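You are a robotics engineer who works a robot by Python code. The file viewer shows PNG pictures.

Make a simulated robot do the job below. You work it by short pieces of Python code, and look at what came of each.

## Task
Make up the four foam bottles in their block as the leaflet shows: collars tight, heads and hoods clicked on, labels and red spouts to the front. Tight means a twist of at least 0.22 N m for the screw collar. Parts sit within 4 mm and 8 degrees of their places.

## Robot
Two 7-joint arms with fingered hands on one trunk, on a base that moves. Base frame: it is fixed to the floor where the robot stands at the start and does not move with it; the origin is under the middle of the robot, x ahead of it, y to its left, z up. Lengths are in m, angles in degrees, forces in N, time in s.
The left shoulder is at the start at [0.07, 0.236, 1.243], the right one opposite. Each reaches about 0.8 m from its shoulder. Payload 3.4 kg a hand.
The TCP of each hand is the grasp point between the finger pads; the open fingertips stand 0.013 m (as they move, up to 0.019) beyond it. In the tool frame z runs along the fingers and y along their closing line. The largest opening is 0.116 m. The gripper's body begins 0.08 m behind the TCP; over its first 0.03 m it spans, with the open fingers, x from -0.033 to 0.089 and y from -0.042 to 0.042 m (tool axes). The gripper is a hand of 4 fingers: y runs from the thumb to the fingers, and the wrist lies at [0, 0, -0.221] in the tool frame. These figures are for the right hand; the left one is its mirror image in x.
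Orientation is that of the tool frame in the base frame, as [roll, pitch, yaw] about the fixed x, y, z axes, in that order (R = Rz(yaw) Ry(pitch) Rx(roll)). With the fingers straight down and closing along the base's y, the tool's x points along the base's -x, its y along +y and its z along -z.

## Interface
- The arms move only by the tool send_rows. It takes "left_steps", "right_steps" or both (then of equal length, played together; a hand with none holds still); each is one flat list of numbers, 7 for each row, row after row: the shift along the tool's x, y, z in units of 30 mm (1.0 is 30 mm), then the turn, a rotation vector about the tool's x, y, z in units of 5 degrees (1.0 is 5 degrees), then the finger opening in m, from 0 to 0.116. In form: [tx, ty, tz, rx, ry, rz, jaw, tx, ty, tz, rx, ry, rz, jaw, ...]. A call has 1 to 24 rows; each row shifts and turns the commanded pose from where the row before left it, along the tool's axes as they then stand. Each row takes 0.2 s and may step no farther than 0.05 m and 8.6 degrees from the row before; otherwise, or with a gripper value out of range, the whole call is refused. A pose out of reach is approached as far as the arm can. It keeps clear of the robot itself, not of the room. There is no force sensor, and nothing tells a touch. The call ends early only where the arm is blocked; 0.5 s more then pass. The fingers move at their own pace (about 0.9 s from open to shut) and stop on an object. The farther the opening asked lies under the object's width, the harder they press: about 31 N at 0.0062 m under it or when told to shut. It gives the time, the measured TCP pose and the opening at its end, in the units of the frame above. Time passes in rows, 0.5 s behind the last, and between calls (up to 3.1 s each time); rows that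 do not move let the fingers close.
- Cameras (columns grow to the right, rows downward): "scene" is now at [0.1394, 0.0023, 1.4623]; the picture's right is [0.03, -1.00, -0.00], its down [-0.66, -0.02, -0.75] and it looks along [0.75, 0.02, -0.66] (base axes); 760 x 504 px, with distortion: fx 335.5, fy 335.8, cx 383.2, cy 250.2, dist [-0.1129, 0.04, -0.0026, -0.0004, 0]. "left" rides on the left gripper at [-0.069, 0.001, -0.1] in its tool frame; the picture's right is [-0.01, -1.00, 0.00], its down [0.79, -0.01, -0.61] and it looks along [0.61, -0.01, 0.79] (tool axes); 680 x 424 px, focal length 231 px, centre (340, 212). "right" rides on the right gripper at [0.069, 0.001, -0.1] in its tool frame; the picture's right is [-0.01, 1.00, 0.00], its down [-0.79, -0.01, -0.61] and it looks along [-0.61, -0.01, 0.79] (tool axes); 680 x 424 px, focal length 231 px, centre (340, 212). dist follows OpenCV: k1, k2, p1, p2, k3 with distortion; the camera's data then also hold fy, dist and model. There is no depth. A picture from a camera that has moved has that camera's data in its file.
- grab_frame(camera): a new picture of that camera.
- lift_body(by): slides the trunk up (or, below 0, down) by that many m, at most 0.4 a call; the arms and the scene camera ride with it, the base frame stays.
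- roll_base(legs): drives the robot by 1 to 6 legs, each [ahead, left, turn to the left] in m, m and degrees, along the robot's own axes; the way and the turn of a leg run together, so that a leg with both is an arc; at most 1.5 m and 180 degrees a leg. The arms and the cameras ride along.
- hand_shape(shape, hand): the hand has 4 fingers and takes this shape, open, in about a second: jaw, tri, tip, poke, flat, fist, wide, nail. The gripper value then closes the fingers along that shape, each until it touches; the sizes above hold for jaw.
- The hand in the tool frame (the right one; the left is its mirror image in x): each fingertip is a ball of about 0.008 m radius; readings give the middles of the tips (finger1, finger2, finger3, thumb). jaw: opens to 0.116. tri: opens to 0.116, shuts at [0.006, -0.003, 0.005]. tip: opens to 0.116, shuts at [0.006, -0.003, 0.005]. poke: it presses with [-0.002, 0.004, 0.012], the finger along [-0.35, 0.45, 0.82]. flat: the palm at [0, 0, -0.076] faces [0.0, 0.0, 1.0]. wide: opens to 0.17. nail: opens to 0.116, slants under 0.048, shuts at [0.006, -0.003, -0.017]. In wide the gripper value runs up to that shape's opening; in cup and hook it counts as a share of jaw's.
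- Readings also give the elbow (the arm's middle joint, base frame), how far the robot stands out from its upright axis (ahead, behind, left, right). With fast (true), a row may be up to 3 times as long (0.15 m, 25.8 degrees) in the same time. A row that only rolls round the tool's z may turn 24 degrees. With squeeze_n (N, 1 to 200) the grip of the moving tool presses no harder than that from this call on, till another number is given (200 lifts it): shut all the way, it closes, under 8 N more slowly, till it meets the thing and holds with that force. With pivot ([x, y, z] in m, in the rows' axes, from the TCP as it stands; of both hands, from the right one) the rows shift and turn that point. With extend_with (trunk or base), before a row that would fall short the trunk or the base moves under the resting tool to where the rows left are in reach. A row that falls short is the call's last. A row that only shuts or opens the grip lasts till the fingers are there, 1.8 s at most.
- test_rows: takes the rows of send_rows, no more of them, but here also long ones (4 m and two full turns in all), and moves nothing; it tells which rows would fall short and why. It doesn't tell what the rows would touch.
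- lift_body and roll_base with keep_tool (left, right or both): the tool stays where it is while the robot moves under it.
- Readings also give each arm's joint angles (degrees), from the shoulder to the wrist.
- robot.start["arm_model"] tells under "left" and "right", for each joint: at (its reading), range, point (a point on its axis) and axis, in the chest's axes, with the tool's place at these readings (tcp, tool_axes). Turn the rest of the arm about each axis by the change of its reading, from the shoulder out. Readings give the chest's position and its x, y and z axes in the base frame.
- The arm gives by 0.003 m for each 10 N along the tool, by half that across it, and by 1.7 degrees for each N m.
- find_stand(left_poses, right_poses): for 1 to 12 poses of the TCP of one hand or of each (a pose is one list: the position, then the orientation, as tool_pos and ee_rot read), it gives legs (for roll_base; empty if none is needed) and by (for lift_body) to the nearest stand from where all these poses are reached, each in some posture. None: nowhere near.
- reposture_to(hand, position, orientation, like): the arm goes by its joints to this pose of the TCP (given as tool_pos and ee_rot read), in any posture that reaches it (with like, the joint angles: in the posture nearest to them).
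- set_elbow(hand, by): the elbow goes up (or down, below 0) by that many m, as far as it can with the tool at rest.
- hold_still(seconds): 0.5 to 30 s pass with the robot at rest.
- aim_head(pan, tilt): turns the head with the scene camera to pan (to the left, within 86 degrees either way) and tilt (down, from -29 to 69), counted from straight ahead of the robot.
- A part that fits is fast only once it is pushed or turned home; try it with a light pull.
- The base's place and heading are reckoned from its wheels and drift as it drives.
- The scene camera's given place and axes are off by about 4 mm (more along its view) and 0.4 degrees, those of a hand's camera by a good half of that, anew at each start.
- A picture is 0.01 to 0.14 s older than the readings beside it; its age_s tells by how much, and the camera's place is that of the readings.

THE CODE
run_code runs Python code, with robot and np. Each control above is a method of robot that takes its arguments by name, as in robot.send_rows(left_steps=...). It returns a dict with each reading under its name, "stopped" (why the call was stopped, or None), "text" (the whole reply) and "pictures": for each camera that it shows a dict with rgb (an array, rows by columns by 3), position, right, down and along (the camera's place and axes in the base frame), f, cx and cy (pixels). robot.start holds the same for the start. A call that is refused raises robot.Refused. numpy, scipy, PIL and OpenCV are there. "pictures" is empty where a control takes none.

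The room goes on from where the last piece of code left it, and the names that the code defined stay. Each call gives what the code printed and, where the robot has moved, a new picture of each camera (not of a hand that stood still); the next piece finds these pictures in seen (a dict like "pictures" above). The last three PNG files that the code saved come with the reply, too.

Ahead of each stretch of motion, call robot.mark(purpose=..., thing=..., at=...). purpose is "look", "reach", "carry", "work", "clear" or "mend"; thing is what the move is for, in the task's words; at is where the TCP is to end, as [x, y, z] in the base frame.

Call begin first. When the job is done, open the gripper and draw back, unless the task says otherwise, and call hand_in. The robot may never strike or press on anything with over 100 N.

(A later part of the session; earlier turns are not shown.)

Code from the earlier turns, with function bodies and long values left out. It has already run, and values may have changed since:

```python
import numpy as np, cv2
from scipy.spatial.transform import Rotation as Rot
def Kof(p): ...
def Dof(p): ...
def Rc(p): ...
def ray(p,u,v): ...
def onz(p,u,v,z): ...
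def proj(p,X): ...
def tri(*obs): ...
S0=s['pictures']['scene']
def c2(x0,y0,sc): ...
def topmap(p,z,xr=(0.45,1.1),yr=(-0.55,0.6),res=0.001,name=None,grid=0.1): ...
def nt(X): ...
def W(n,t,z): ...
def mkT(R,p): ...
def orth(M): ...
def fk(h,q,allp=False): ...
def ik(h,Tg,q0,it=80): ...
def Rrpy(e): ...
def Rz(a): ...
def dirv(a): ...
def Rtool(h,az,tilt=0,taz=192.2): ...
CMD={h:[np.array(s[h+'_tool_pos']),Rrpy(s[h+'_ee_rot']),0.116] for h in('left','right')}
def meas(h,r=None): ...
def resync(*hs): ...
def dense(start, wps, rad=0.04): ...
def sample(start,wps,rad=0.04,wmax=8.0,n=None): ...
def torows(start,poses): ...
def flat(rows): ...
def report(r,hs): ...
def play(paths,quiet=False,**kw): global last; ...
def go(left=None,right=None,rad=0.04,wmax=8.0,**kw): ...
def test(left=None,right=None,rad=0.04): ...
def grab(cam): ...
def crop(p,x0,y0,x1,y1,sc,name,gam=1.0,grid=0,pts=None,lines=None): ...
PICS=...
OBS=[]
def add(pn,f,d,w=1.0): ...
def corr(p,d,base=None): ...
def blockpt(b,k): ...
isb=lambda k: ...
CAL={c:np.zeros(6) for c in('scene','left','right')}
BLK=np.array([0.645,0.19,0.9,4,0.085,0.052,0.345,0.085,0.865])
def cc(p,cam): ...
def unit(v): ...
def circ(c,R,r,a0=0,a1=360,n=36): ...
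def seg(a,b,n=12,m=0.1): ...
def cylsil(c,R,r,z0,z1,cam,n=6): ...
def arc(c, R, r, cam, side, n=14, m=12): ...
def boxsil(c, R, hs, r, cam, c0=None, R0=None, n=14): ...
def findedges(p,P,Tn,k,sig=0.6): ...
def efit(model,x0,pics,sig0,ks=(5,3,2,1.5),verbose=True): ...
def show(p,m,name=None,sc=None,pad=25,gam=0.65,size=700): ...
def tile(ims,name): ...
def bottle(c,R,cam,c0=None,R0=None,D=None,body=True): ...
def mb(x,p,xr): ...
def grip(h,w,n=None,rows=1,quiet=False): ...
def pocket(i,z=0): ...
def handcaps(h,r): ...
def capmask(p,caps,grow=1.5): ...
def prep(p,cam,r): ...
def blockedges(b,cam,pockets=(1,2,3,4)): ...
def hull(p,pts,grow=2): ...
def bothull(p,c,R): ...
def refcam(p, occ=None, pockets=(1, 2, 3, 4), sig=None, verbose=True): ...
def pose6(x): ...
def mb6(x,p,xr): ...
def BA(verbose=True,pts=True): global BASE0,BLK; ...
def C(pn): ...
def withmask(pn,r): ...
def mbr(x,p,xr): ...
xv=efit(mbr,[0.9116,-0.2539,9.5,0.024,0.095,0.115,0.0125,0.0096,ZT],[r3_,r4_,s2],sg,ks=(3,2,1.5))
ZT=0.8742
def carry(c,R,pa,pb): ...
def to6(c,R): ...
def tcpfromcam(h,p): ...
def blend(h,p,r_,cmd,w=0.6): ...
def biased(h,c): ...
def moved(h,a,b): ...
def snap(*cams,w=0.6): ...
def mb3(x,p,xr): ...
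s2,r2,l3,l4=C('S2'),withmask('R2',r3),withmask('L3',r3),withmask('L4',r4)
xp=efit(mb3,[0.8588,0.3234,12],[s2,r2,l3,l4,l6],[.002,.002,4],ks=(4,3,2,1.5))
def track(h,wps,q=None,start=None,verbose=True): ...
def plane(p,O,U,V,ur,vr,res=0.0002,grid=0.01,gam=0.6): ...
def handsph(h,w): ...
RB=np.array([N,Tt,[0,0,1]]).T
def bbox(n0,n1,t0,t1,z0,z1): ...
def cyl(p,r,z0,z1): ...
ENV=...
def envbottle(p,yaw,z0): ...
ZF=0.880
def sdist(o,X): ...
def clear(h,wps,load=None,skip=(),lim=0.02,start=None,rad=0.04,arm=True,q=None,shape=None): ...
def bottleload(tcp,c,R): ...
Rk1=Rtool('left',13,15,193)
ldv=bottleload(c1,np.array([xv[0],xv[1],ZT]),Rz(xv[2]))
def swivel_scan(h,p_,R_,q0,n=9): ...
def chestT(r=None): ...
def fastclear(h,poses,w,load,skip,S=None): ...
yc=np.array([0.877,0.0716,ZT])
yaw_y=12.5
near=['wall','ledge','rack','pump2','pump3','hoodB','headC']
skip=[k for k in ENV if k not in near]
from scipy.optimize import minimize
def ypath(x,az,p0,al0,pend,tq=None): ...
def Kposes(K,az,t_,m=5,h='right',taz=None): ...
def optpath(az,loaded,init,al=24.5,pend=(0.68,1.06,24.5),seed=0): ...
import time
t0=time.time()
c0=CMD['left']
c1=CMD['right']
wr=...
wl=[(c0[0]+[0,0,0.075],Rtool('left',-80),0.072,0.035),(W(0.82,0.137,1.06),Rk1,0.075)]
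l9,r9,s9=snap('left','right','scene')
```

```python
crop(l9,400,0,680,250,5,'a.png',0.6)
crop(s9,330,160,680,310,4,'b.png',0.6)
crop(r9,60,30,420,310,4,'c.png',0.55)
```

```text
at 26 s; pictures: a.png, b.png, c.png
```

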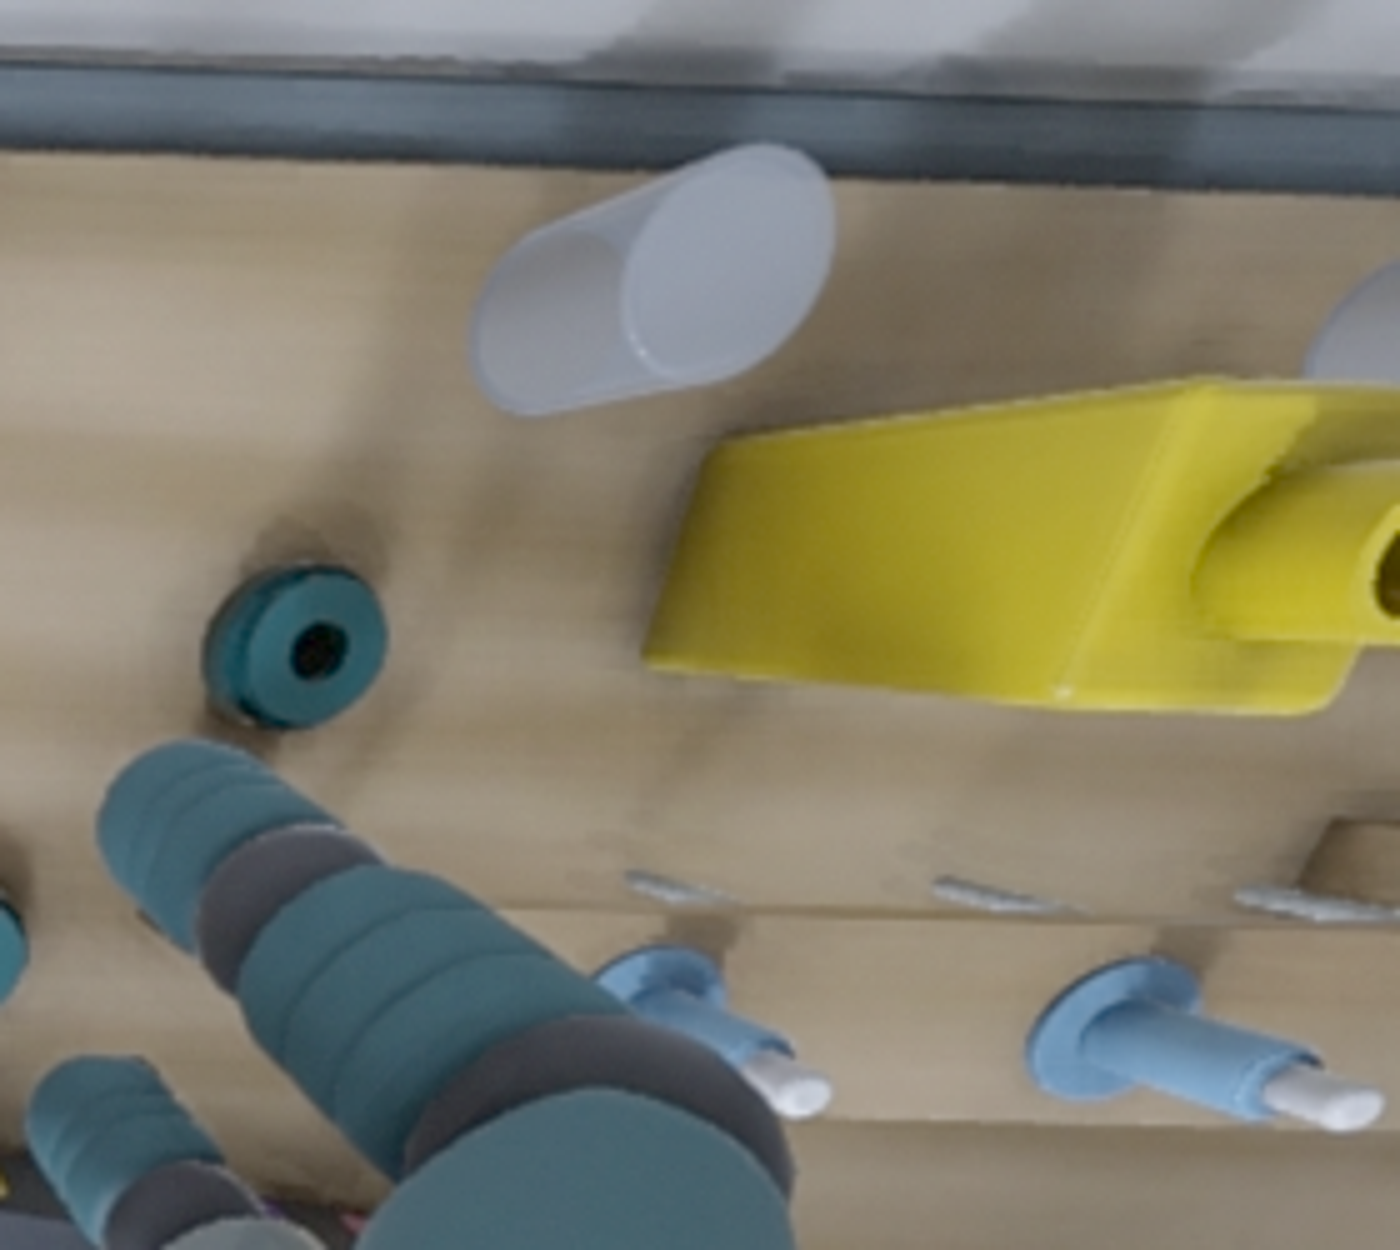

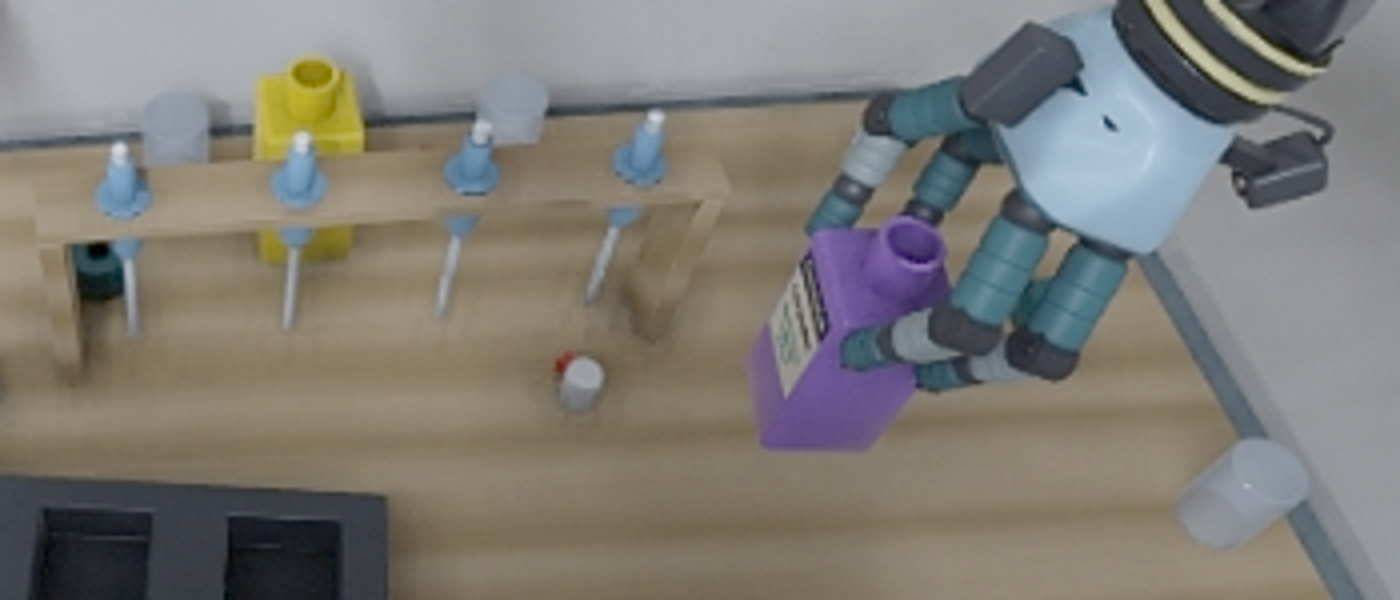

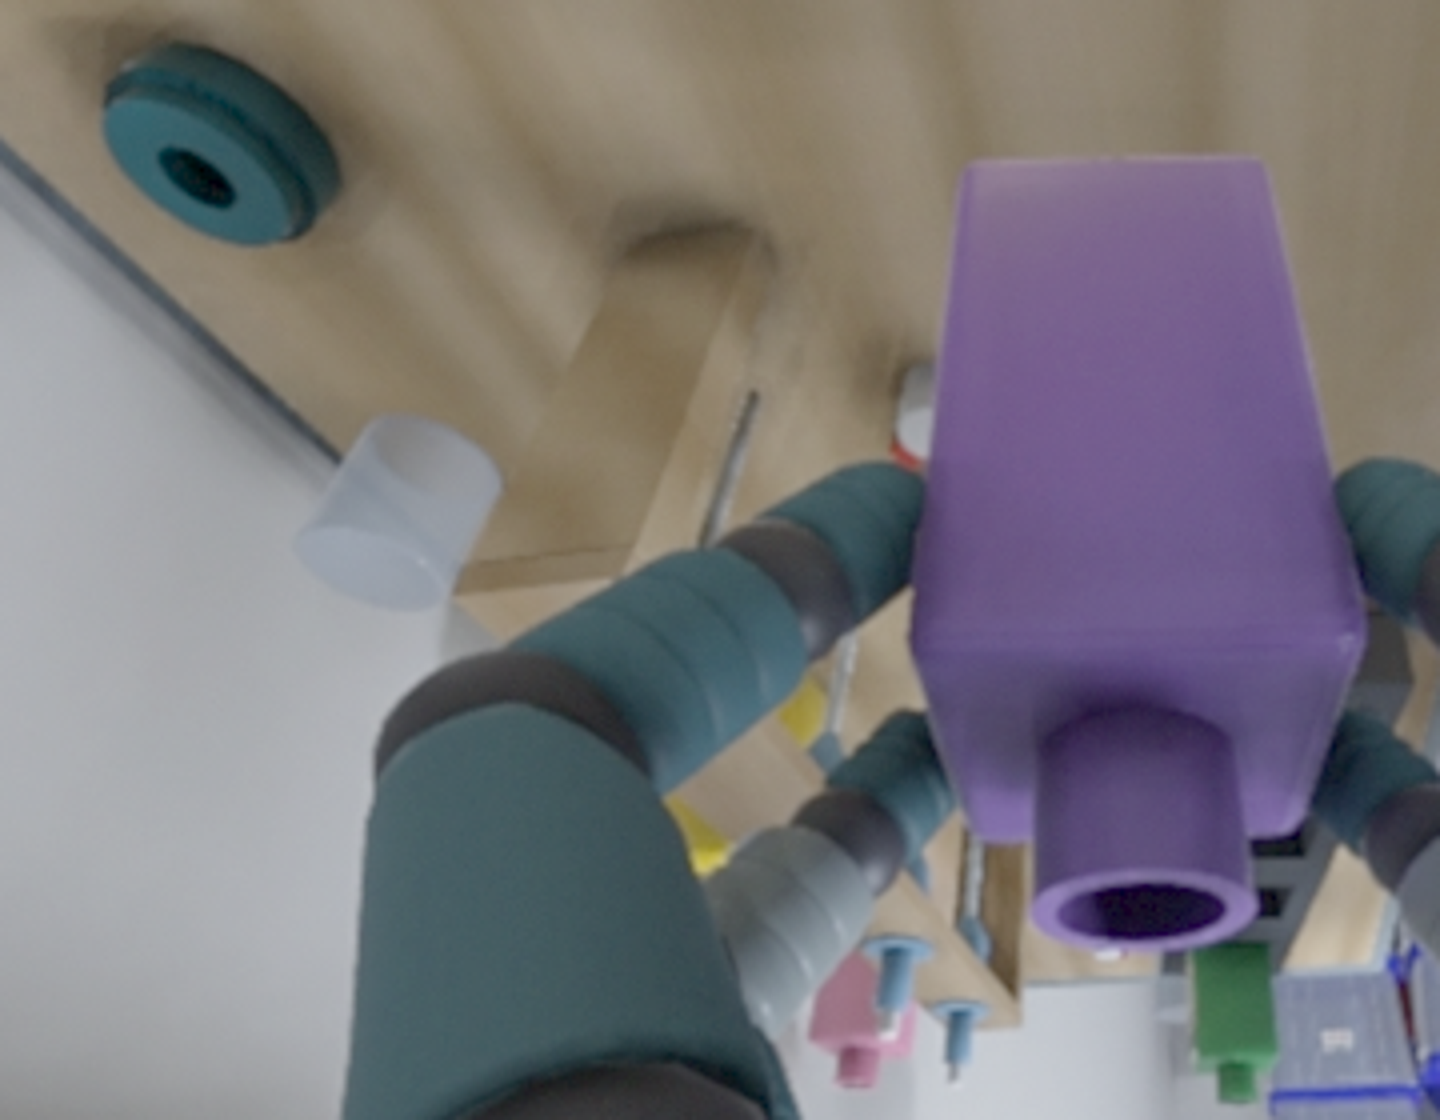

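```python
crop(S0,150,300,560,504,4,'a.png',0.6)
crop(s9,140,320,700,470,3,'b.png',0.6)
crop(l9,110,0,460,320,4,'c.png',0.6)
```

```text
at 26 s; pictures: a.png, b.png, c.png
```

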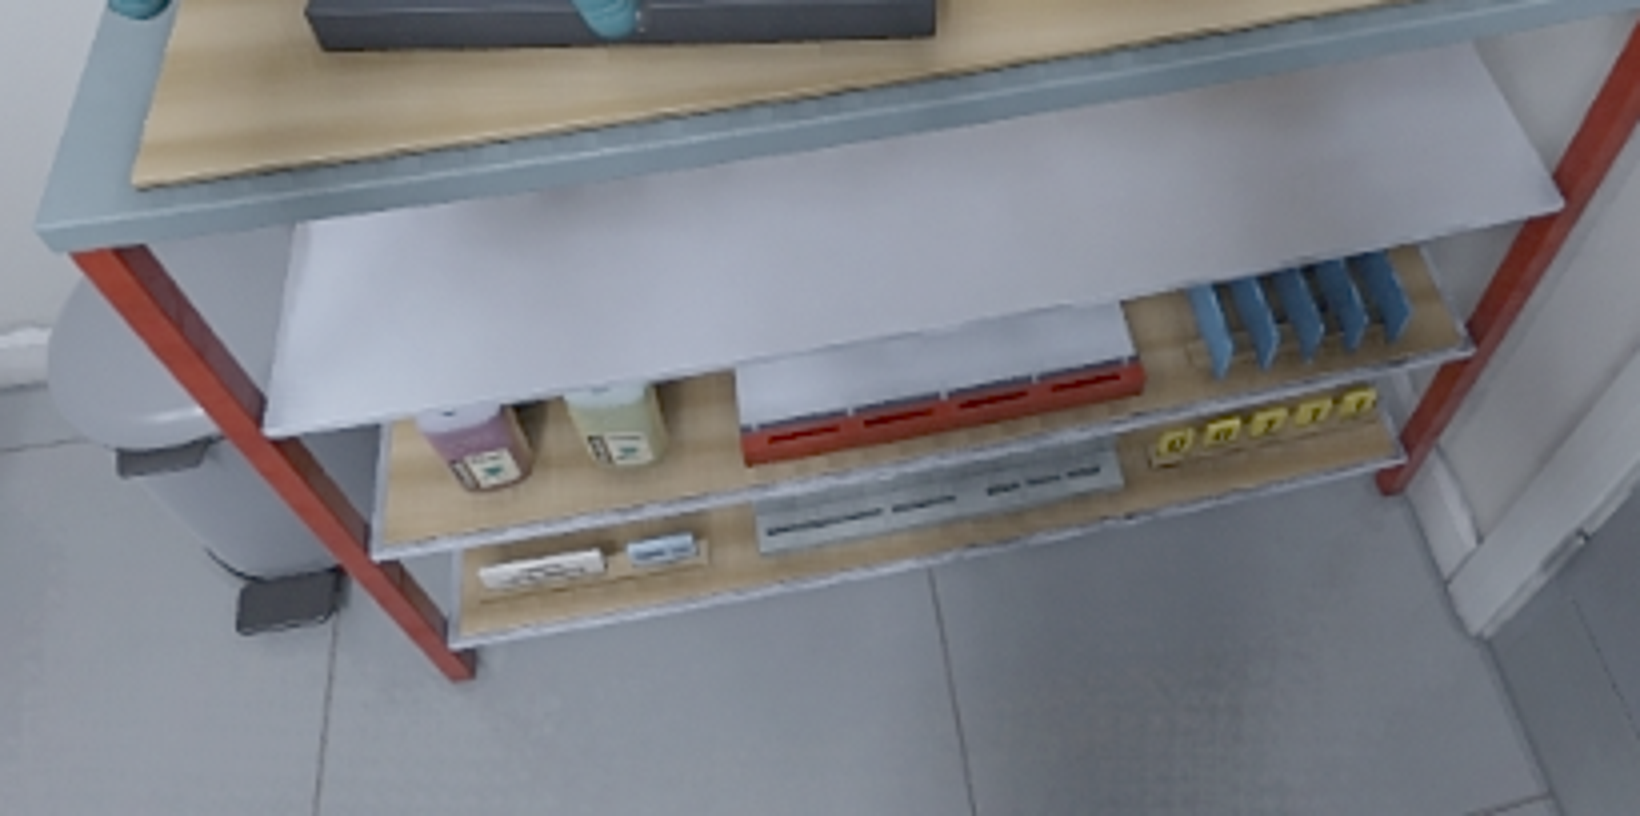

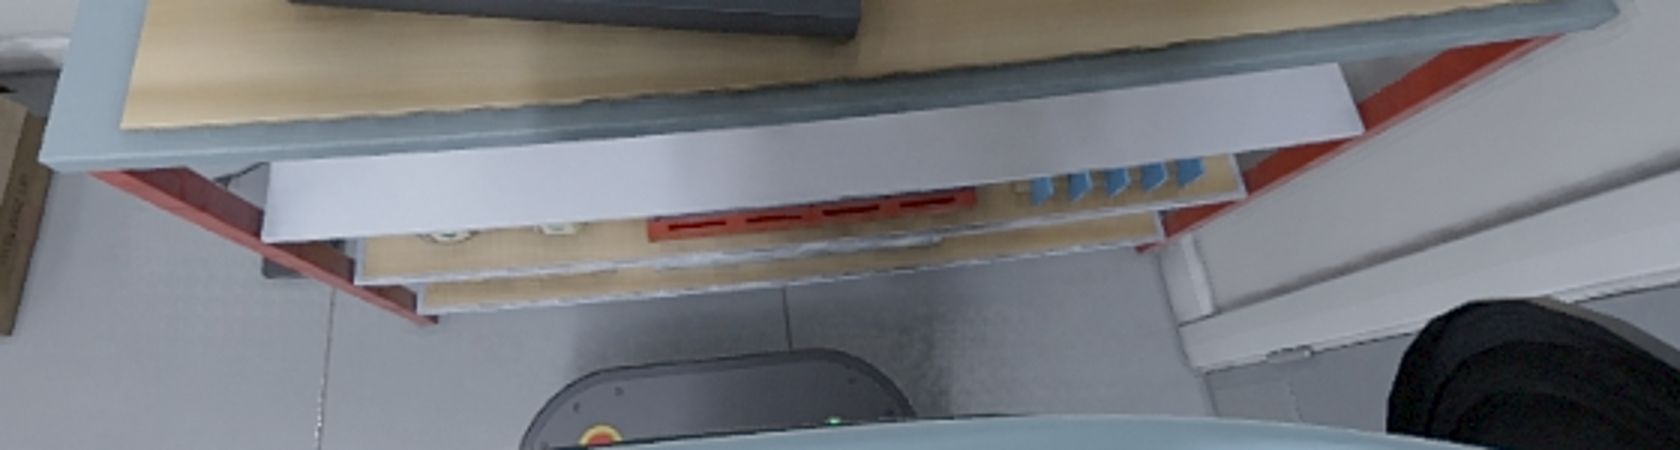

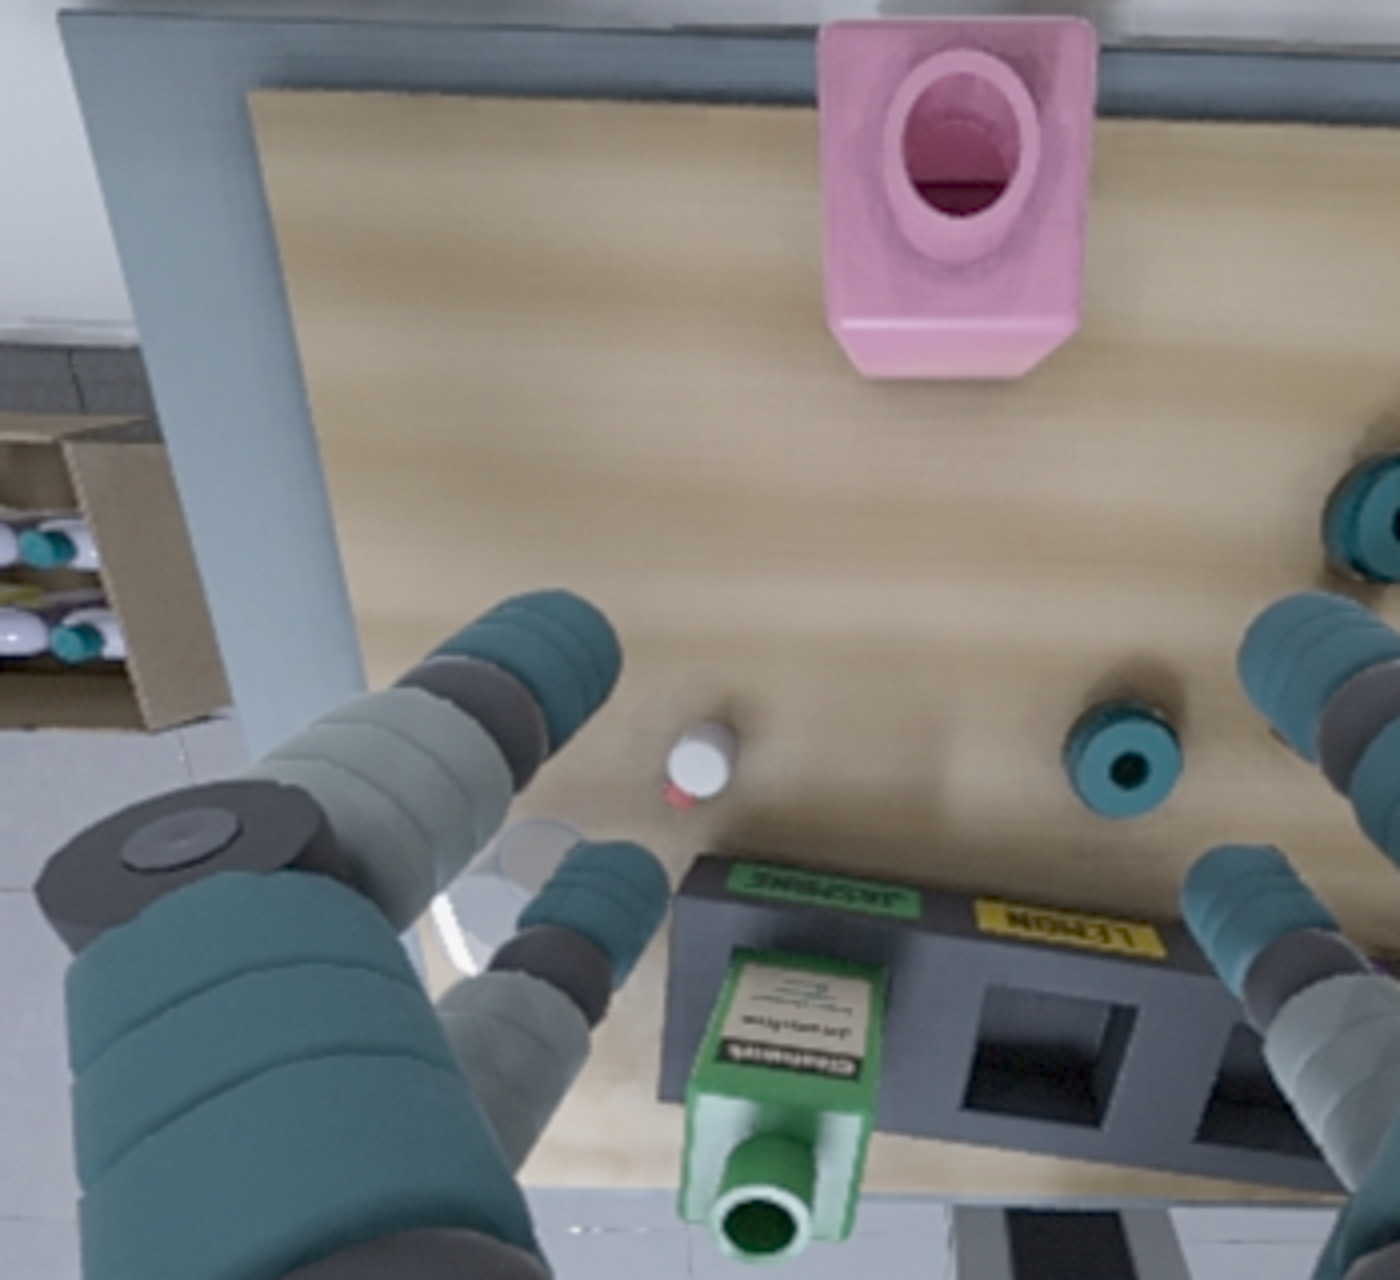

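```python
l9n=dict(l9);l9n['mask']=l9['mask']&False
xp=efit(mb3,xp,[l9n,s9,l4],[.002,.002,4],ks=(5,4,3,2,1.5))
xy_=efit(mb3,[0.877,0.0716,12.5],[l9n,C('S2'),C('R3')],[.002,.002,4],ks=(4,3,2,1.5))
r9n=dict(r9);r9n['mask']=r9['mask']&False
x0=to6(*carry(np.array([xv[0],xv[1],ZT]),Rz(xv[2]),C('R4'),r9));print(x0)
xb=efit(mb6,x0,[r9n],[.003,.003,.002,3,3,2],ks=(9,7,5,3,2,1.5))
xb=efit(mb6,xb,[r9n,s9],[.003,.003,.002,3,3,2],ks=(3,2,1.5))
tile([show(l9,mb3(xp,l9,xp),size=500),show(l9,mb3(xy_,l9,xy_),size=500)],'a.png')
tile([show(p,mb6(xb,p,xb),size=700) for p in(r9,s9)],'b.png')
ENV['pink']=envbottle(xp,xp[2],ZT);ENV['yellow']=envbottle(xy_,xy_[2],ZT)
tgt=(pocket(3,BLK[2]+0.012),Rz(BLK[3]));pe,Re=moved('right',pose6(xb),tgt);print(pe,nt(pe))
c1=CMD['right'];ldv=bottleload(c1,*pose6(xb))
wr=[(W(0.675,-0.27,1.04),Rtool('right',364,10,364),0),(W(0.67,-0.15,1.04),Rtool('right',454,10,454),0),(pe+[0,-0.02,0.025],Rtool('right',530,19,530),0),(pe,Re,0,0.015)]
clear('right',wr,ldv);test(right=wr)
al=35;Rk=Rtool('left',xp[2],al,xp[2]+180);ppk=np.array([xp[0],xp[1],ZT+0.096-0.008-0.019*np.sin(np.radians(al))])-Rk[:,2]*0.005
wl=[(ppk-Rk[:,2]*0.05,Rk,0.07),(ppk,Rk,0.07,0.025)]
clear('left',wl);test(left=wl)
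```

```text
fit [ 0.8587  0.3229 12.9365] 
 sd [0.0001 0.0001 0.2563] n 228 med res px 0.41
fit [ 0.8747  0.0717 10.4008] 
 sd [0.0001 0.0001 0.4524] n 215 med res px 0.54
[ 0.7319 -0.1648  0.952  -0.2613 -0.0663 94.5983]
fit [ 0.7314 -0.1686  0.9528 -0.4455 -1.4324 94.0185] 
 sd [0.0001 0.0001 0.0001 0.1354 0.1001 0.2106] n 114 med res px 0.24
fit [ 0.7325 -0.1685  0.9529 -0.3433 -2.0907 93.9005] 
 sd [0.0002 0.0001 0.0001 0.1606 0.1044 0.2357] n 143 med res px 0.37
[0.6421 0.1431 1.0019] [0.6578 0.0041 1.0019]
right clear: block/load 12@39
   ik err 0.0002 q end [  92.   15.  -97.  115. -111.   88. -160.] q4 min 108 q6 max 103 |q7| max 160
right every row is in reach
right fingertips at the last pose, as now bent (base frame): [[0.623, 0.172, 0.992], [0.659, 0.174, 1.006], [0.664, 0.114, 1.003], [0.628, 0.111, 0.99]]
left clear: pink/tip 11@37, pink/finger 13@38
   ik err 0.0001 q end [  85.   33. -101.   85. -126.   58.  -24.] q4 min 85 q6 max 82 |q7| max 34
left every row is in reach
left fingertips at the last pose, as now bent (base frame): [[0.863, 0.371, 0.962], [0.833, 0.364, 0.94], [0.853, 0.277, 0.941], [0.883, 0.284, 0.962]]
at 26 s; pictures: scene, a.png, b.png
```

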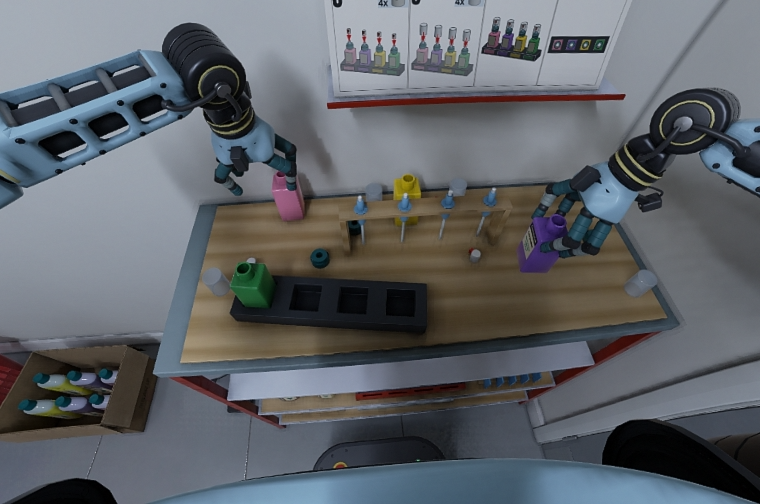

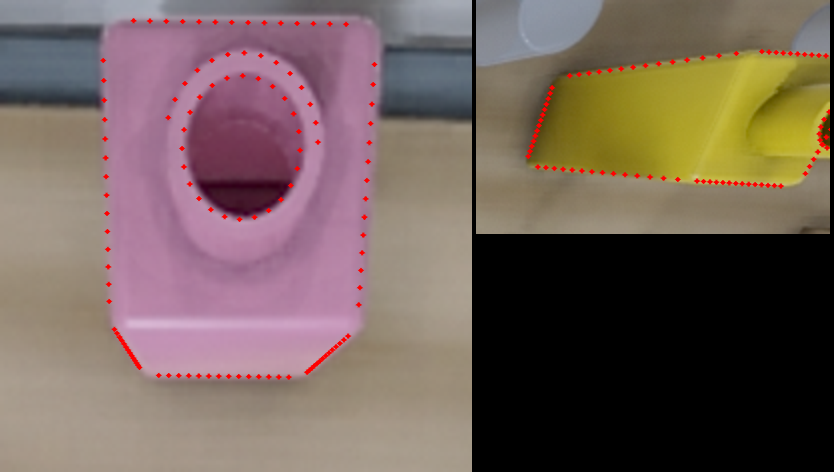

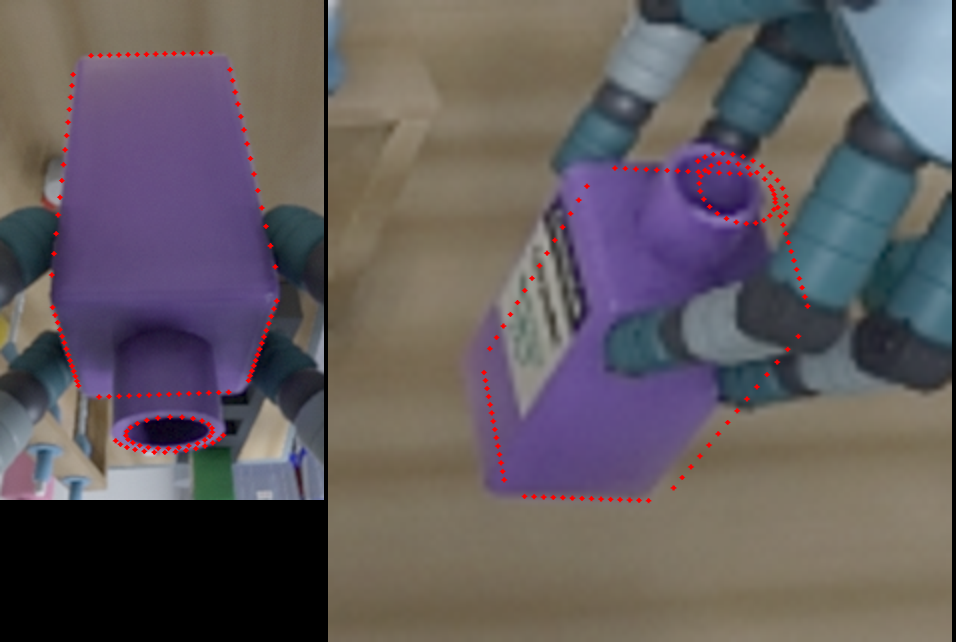

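```python
def raw(q):
    # undo the mount correction of a prepared picture
    d=CAL_used[id(q)] if id(q) in CAL_used else CAL[q['cam']]
    R=Rc(q)@Rot.from_rotvec(d[3:]).as_matrix().T;o=dict(q);o['position']=q['position']-R@d[:3];o['right'],o['down'],o['along']=R.T;return o
CAL_used={}
for nm,q in(('L9',l9),('R9',r9),('S9',s9)): PICS[nm]=(raw(q),q['cam'],0)
add('R9',c2(60,30,4),{'purpleH':(1141,910),'colC':(198,177),'hoodC':(376,568),'rackbr':(450,597),'pump1':(954,1077)})
add('S9',c2(330,160,4),{'purpleH':(912,243),'yellow':(314,73),'pump1':(120,149),'pump2':(303,138),'pump3':(483,127),'pump4':(656,117),'headB':(584,375),'Bbr':(387,496),'hoodC':(514,100),'hoodB':(177,119),'hoodD':(1268,474),'4bl':(227,515),'4br':(342,520)})
add('L9',c2(110,0,4),{'pink':(962,144),'headA':(697,767),'colA':(1129,769),'2bl':(988,984),'2br':(1137,1005),'2fr':(1102,1129),'2fl':(958,1108),'Bbl':(682,893),'Bfl':(657,1100),'Bbl0':(700,855)})
add('L9',c2(400,0,5),{'colB':(319,651),'hoodB':(728,265),'pump1':(806,1096),'pump2':(1355,1108)})
OBS[:]=[o for o in OBS if not(o[1].startswith('rack') and o[0] in('S2','R2'))]
BA()
```

```text
scene [ 2.3 -1.1 -6.7] [0.12 0.17 0.15] sd [1.6 1.6 1.4] [0.14 0.13 0.1 ]
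left [-0.9  0.4  1.5] [-0.12  0.07  0.04] sd [0.6 1.  1.3] [0.1  0.11 0.11]
right [-0.8  2.8  1.1] [-0.21 -0.04 -0.09] sd [0.9 1.4 1.1] [0.13 0.1  0.1 ]
base [-0.0038  0.0006  0.0002] block [0.6405 0.1874 0.907  3.8079 0.0848 0.0512 0.3471 0.0819 0.8742] sd [0.0005 0.0006 0.0015 0.0946 0.0002 0.0002 0.0007 0.0003 0.0017]
rms 0.3340323400011841 [('S0', 'colB', array([-0.91,  0.61])), ('P1', 'pump2', array([ 0.1 , -0.91])), ('P1', 'hoodD', array([0.17, 1.28])), ('R2', '3bl', array([-0.94,  0.21])), ('R2', '2bl', array([-0.98,  0.2 ])), ('R2', 'Bfr0', array([ 0.44, -0.95])), ('L3', 'Bfr', array([-0.93,  0.09])), ('L9', 'Bbl', array([-1.78,  0.14]))]
S0 [-0.   0.  -0.1] [-0.02 -0.    0.01]
P1 [ 0. -0. -0.] [-0.04  0.01  0.02]
R0 [ 0.   0.2 -0.1] [-0.08  0.02  0.01]
S2 [ 0.  -0.1  0.1] [0.03 0.01 0.02]
R2 [ 0.8 -0.3  0.2] [ 0.09 -0.05  0.06]
L2 [-0.1 -0.  -0.2] [ 0.05 -0.07  0.22]
L3 [ 0.3  0.  -1.4] [-0.04  0.09  0.01]
R3 [ 0.  -0.   0.2] [ 0.   -0.   -0.15]
L4 [-0.2  0.7  0.5] [ 0.01  0.03 -0.03]
R4 [-0.6 -0.3  0. ] [ 0.01 -0.02  0.  ]
L6 [ 0.1 -0.9  1.1] [ 0.01 -0.01  0.03]
L9 [-0.1  0.1 -0.1] [-0.08 -0.01 -0.22]
R9 [-0.2  0.8 -0.2] [-0.09  0.04 -0.02]
S9 [ 0.1  0.  -0. ] [ 0.04  0.   -0.03]
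colA [0.7398 0.2322 0.8925] [0.7721 0.0706 0.8925]
colB [0.8302 0.1766 0.8928] [ 0.8488 -0.0028  0.8928]
colC [ 0.9388 -0.1427  0.8911] [ 0.8874 -0.3379  0.8911]
colD [ 0.8619 -0.3445  0.8935] [ 0.7696 -0.5188  0.8935]
green [0.7671 0.4135 0.9896] [0.8372 0.2421 0.9896]
headA [0.7076 0.3649 0.8918] [0.7688 0.2071 0.8918]
headB [ 0.7839 -0.0811  0.8894] [ 0.7491 -0.2449  0.8894]
headC [0.9145 0.0024 0.8918] [ 0.8944 -0.1909  0.8918]
hoodA [0.652  0.4152 0.9161] [0.725  0.268  0.9161]
hoodB [0.9097 0.1442 0.9162] [ 0.9196 -0.0513  0.9162]
hoodC [ 0.9488 -0.0421  0.9169] [ 0.9185 -0.2416  0.9169]
hoodD [ 0.746  -0.4083  0.9174] [ 0.6429 -0.5567  0.9174]
pink [0.8595 0.3228 0.9892] [0.9083 0.1339 0.9892]
pump1 [0.7828 0.1483 1.0226] [ 0.7965 -0.0205  1.0226]
pump2 [0.7999 0.0704 1.0227] [ 0.7968 -0.1002  1.0227]
pump3 [ 0.8183 -0.0078  1.0207] [ 0.7982 -0.1806  1.0207]
pump4 [ 0.8325 -0.0855  1.0235] [ 0.7956 -0.2595  1.0235]
purple [ 0.913  -0.2561  0.9887] [ 0.8382 -0.4432  0.9887]
purpleH [ 0.7302 -0.1641  1.0684] [ 0.679  -0.3147  1.0684]
rackbr [ 0.8572 -0.1223  0.9923] [ 0.812  -0.3007  0.9923]
rackfr [ 0.8245 -0.1272  0.9899] [ 0.779  -0.2986  0.9899]
yellow [0.8782 0.0701 0.9889] [ 0.8732 -0.117   0.9889]
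at 26 s; pictures: none, as the robot has not moved
```

```python
OBS[:]=[o for o in OBS if not(o[0]=='L9' and o[1]=='Bbl')]
r9c,l9c,s9c=C('R9'),C('L9'),C('S9')
for q in(r9c,l9c): q['mask']=q['mask']&False
xb=efit(mb6,to6(*carry(*pose6(xb),r9,r9c)),[r9c],[.003,.003,.002,3,3,2],ks=(5,3,2,1.5))
xp=efit(mb3,xp,[l9c,s9c],[.002,.002,4],ks=(3,2,1.5))
inR=(pose6(xb),r9c)
tgt=(pocket(3,BLK[2]+0.010),Rz(BLK[3]));pe,Re=moved('right',pose6(xb),tgt);print(pe,nt(pe))
wr=[(W(0.675,-0.27,1.04),Rtool('right',364,10,364),0),(W(0.67,-0.15,1.04),Rtool('right',454,10,454),0),(pe+[0,-0.02,0.025],Rtool('right',530,19,530),0),(pe,Re,0,0.015)]
Rk=Rtool('left',xp[2],al,xp[2]+180);ppk=np.array([xp[0],xp[1],ZT+0.096-0.008-0.019*np.sin(np.radians(al))])-Rk[:,2]*0.005
wl=[(ppk-Rk[:,2]*0.05,Rk,0.07),(ppk,Rk,0.07,0.025)]
robot.mark(purpose="carry",thing="purple bottle (right hand); left hand reaches for the pink bottle",at=list(pe))
go(left=wl,right=wr,wmax=8.4)
l10,r10,s10=snap('left','right','scene')
```

```text
fit [ 0.7339 -0.1679  0.9543 -0.3074 -1.9311 94.0799] 
 sd [0.0002 0.0001 0.0001 0.1707 0.154  0.2332] n 115 med res px 0.42
fit [ 0.8587  0.3228 11.334 ] 
 sd [0.0001 0.0001 0.405 ] n 183 med res px 0.32
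[0.6417 0.1441 0.9978] [0.6577 0.0052 0.9978]
left pos [0.8555 0.3235 0.9542] nt [0.9045 0.1354 0.9542] err mm [-0.4  1.3 -1.2] rot err [0.06 0.11 0.32] open 0.0712 q [84.9, 34.4, -100.3, 86.4, -125.9, 57.8, -24.9] elbow nt [0.5721 0.3541 1.2112]
right pos [0.6412 0.1451 0.9974] nt [0.6574 0.0063 0.9974] err mm [-0.5  1.  -0.4] rot err [ 0.05  0.23 -0.3 ] open 0.0457 q [94.6, 14.3, -99.3, 115.6, -109.5, 86.3, -157.7] elbow nt [ 0.6061 -0.2915  1.2551]
t 35.2 stopped None chest [0.2639, 0.0425, 1.2373]
at 35 s; pictures: scene, right, left
```

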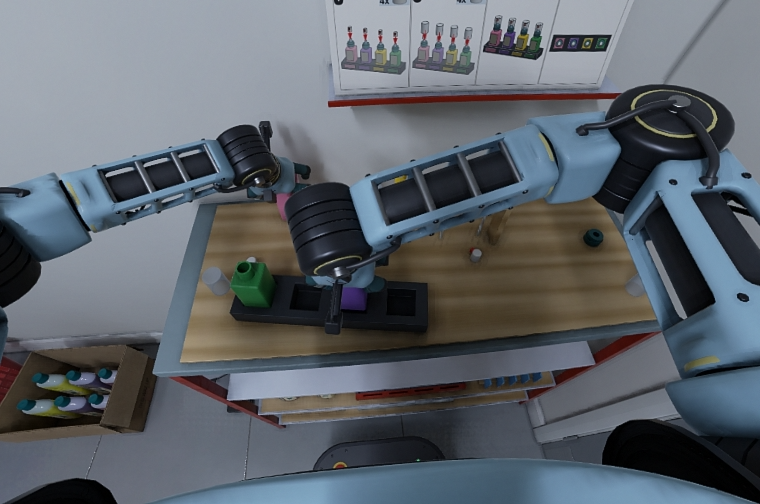

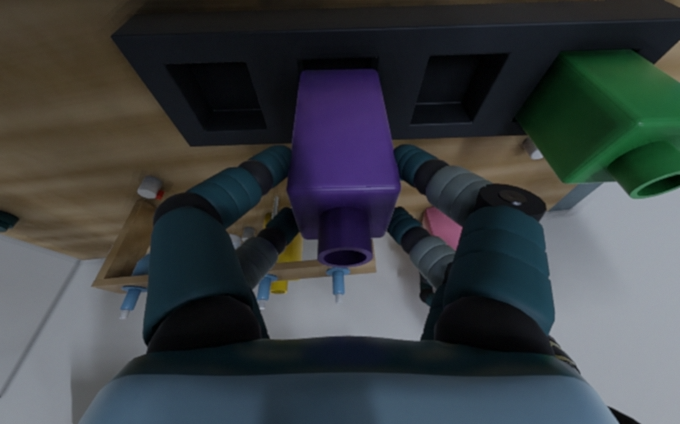

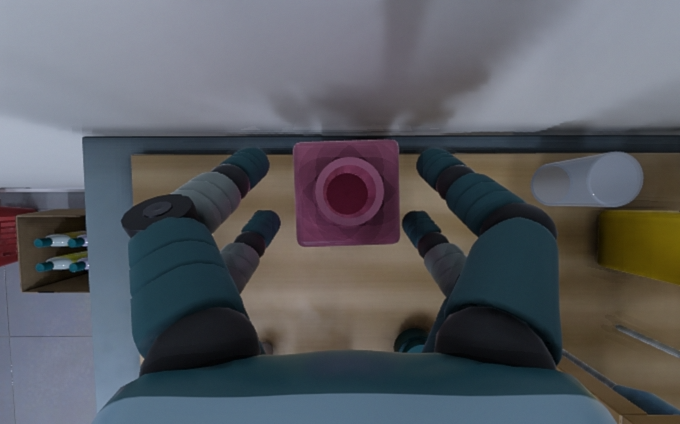

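```python
def nomask(q): o=dict(q);o['mask']=q['mask']&False;return o
cb=carry(*inR[0],inR[1],r10)
occ=bothull(r10,*cb)|bothull(r10,pocket(1,ZF),Rz(BLK[3]))
r10c=refcam(r10,occ,(2,3,4));s10c=refcam(s10,hull(s10,np.array([W(n_,t_,z_) for n_ in(0.55,0.7) for t_ in(-0.04,0.07) for z_ in(0.93,1.25)]))|bothull(s10,pocket(1,ZF),Rz(BLK[3])),(2,4))
xb=efit(mb6,to6(*carry(*inR[0],inR[1],r10c)),[nomask(r10c)],[.002,.002,.002,2,2,2],ks=(5,3,2,1.5));print('offset mm',(xb[:3]-pocket(3,BLK[2]))*1000)
show(r10c,mb6(xb,r10c,xb)+blockedges(BLK,r10c['position'],(2,3,4)),'a.png',sc=3,gam=0.45)
crop(s10c,290,265,440,340,9,'b.png',0.5,pts=np.vstack([a for a,b in mb6(xb,s10c,xb)+blockedges(BLK,s10c['position'],(2,3,4))]))
xp2=efit(mb3,xp,[nomask(l10)],[.002,.002,4],ks=(6,4,3,2,1.5))
show(l10,mb3(xp2,l10,xp2),'c.png');print('pink in tool',(np.r_[xp2[:2],ZT+0.08]-CMD['left'][0])@RB*1000)
```

```text
cam corr right [-1.4 -0.7  0.7] [-0.13  0.05  0.16]
cam corr scene [ 0.2 -0.   2.7] [ 0.04 -0.02 -0.01]
fit [0.6435 0.1457 0.9148 1.0051 0.2276 3.5936] 
 sd [0.0001 0.0002 0.0001 0.1108 0.1525 0.2315] n 111 med res px 0.24
offset mm [0.1752 0.5556 7.7161]
fit [ 0.8588  0.3214 13.5149] 
 sd [0.     0.     0.2268] n 95 med res px 0.32
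pink in tool [ 2.6739 -1.4678 -1.1978]
at 35 s; pictures: a.png, b.png, c.png
```

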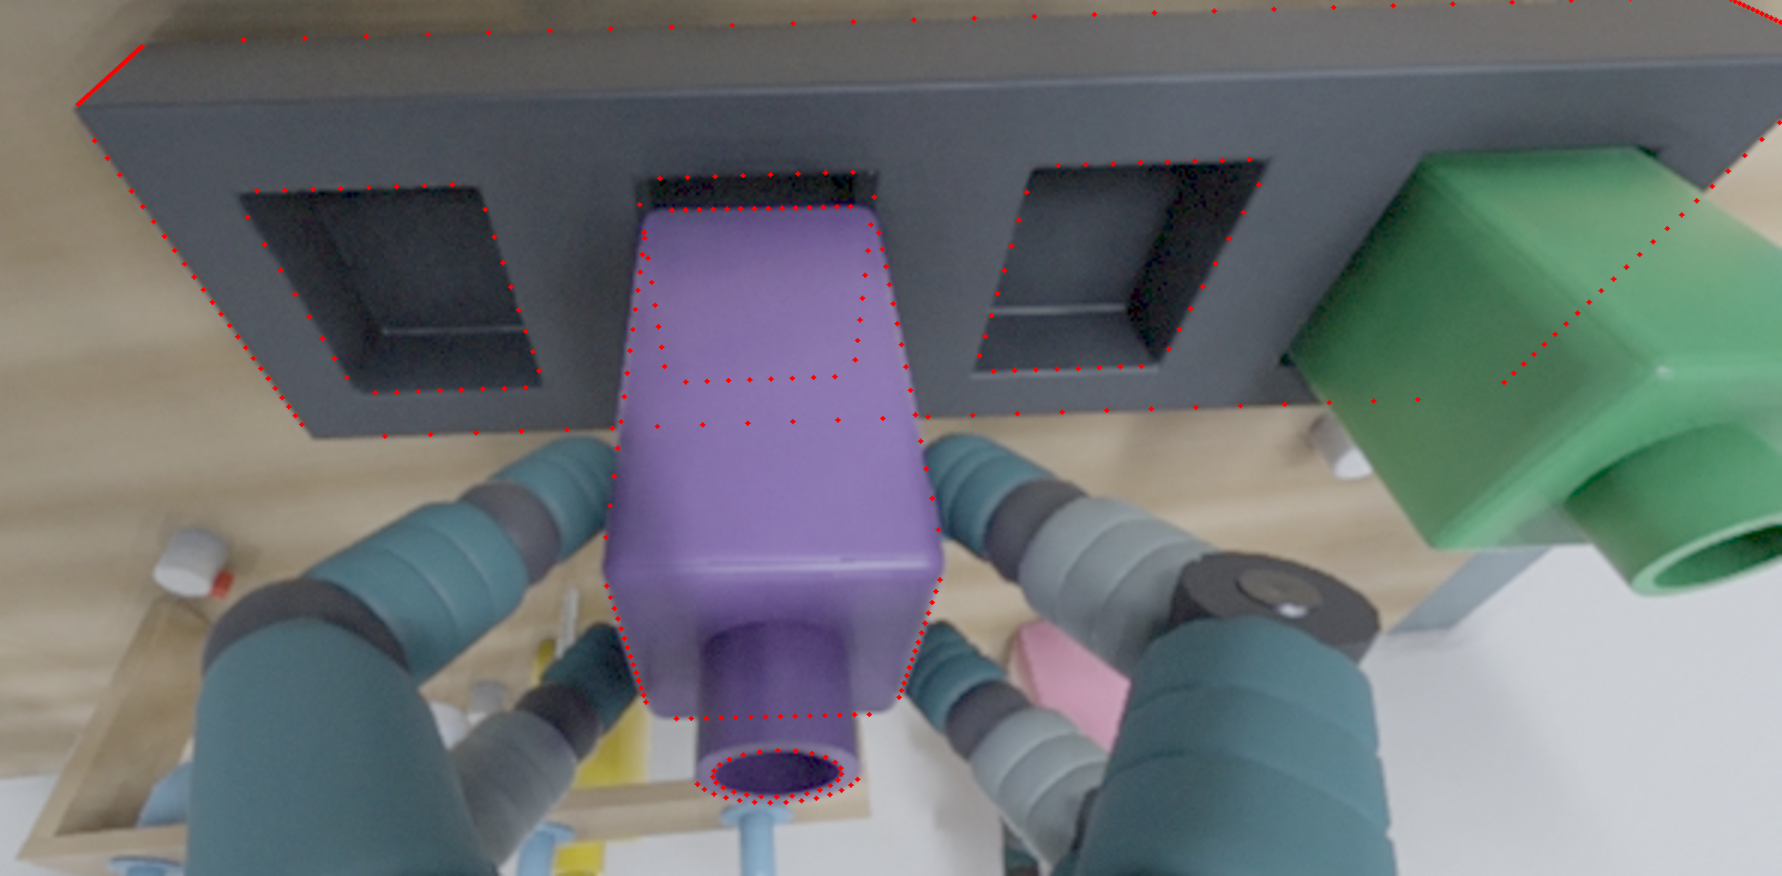

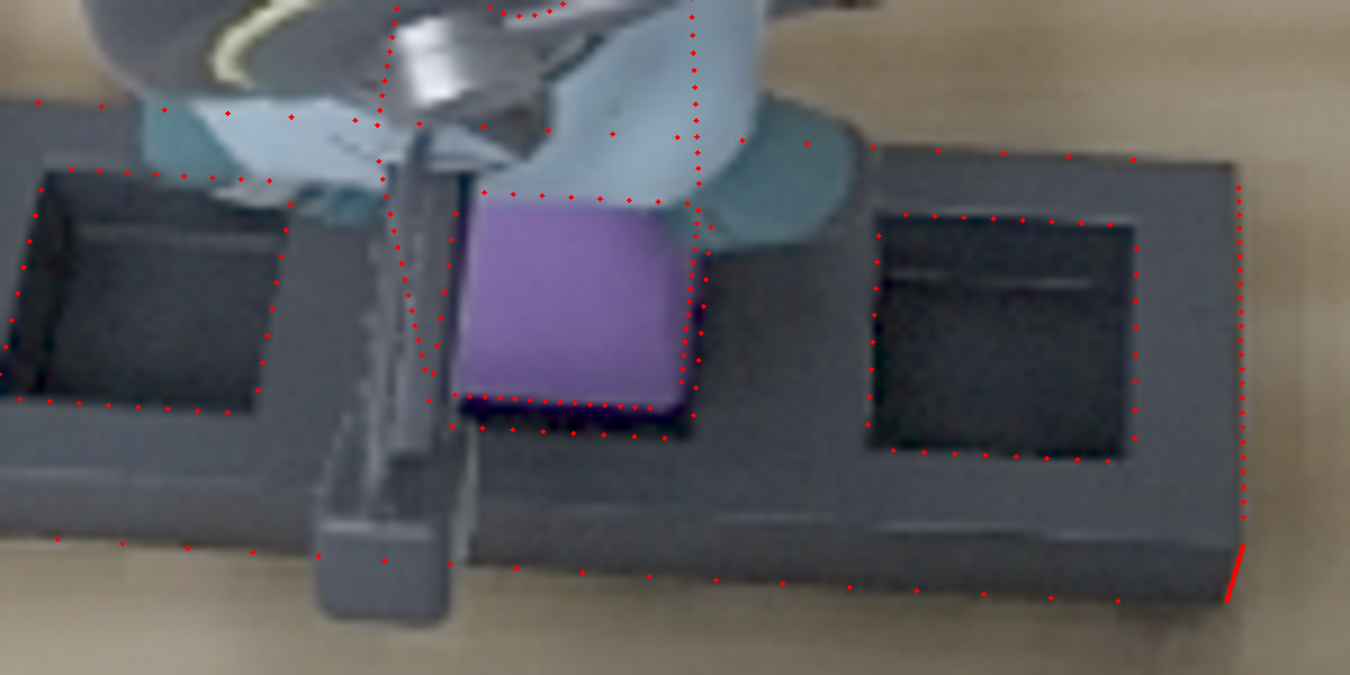

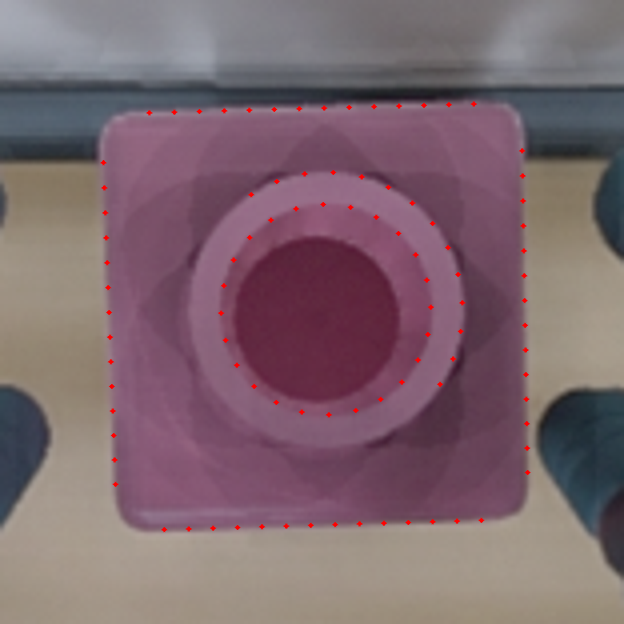

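```python
pa,Ra=moved('right',pose6(xb),(pocket(3,BLK[2]+0.002),Rz(BLK[3])))
pb_=pa+[0,0,-0.030]
Rk=Rtool('left',13.3,al,193.3);ppk=np.array([xp2[0],xp2[1],ZT+0.096-0.008-0.019*np.sin(np.radians(al))])-Rk[:,2]*0.005
robot.mark(purpose="carry",thing="purple bottle",at=list(pb_))
go(right=[(pa,Ra,0,0.006),(pb_,Ra,0,0.01)],left=[(ppk,Rk,0.062,0.004)],rad=0.001)
r11,l11=snap('right','left')
cb=carry(*pose6(xb),r10c,r11)
r11c=refcam(r11,bothull(r11,*cb)|bothull(r11,pocket(1,ZF),Rz(BLK[3])),(2,4))
xb=efit(mb6,to6(*carry(*pose6(xb),r10c,r11c)),[nomask(r11c)],[.002,.002,.002,2,2,2],ks=(5,3,2,1.5));print('offset mm',(xb[:3]-pocket(3,BLK[2]))*1000)
show(r11c,mb6(xb,r11c,xb)+blockedges(BLK,r11c['position'],(2,3,4)),'a.png',sc=2,gam=0.45)
```

```text
left pos [0.8563 0.3217 0.9549] nt [0.9049 0.1335 0.9549] err mm [ 0.3  1.  -0.5] rot err [-0.05  0.19  0.1 ] open 0.0616 q [84.8, 33.5, -100.2, 85.9, -126.2, 59.0, -23.0] elbow nt [0.5769 0.3495 1.2095]
right pos [0.6401 0.1439 0.9636] nt [0.6561 0.0054 0.9636] err mm [-1.1 -1.   1.5] rot err [-0.06  0.2   0.16] open 0.0457 q [91.9, 12.7, -103.3, 113.8, -113.3, 84.1, -157.1] elbow nt [ 0.6082 -0.282   1.2378]
t 36.6 stopped None chest [0.2636, 0.0427, 1.2376]
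cam corr right [-0.9  0.5  0. ] [-0.22  0.02 -0.02]
fit [ 0.6413  0.1435  0.8817 -0.5285  0.5738  2.3066] 
 sd [0.0004 0.0002 0.0001 0.1277 0.2312 0.2999] n 87 med res px 0.23
offset mm [ -1.9986  -1.6012 -25.3678]
at 37 s; pictures: scene, right, left, a.png
```

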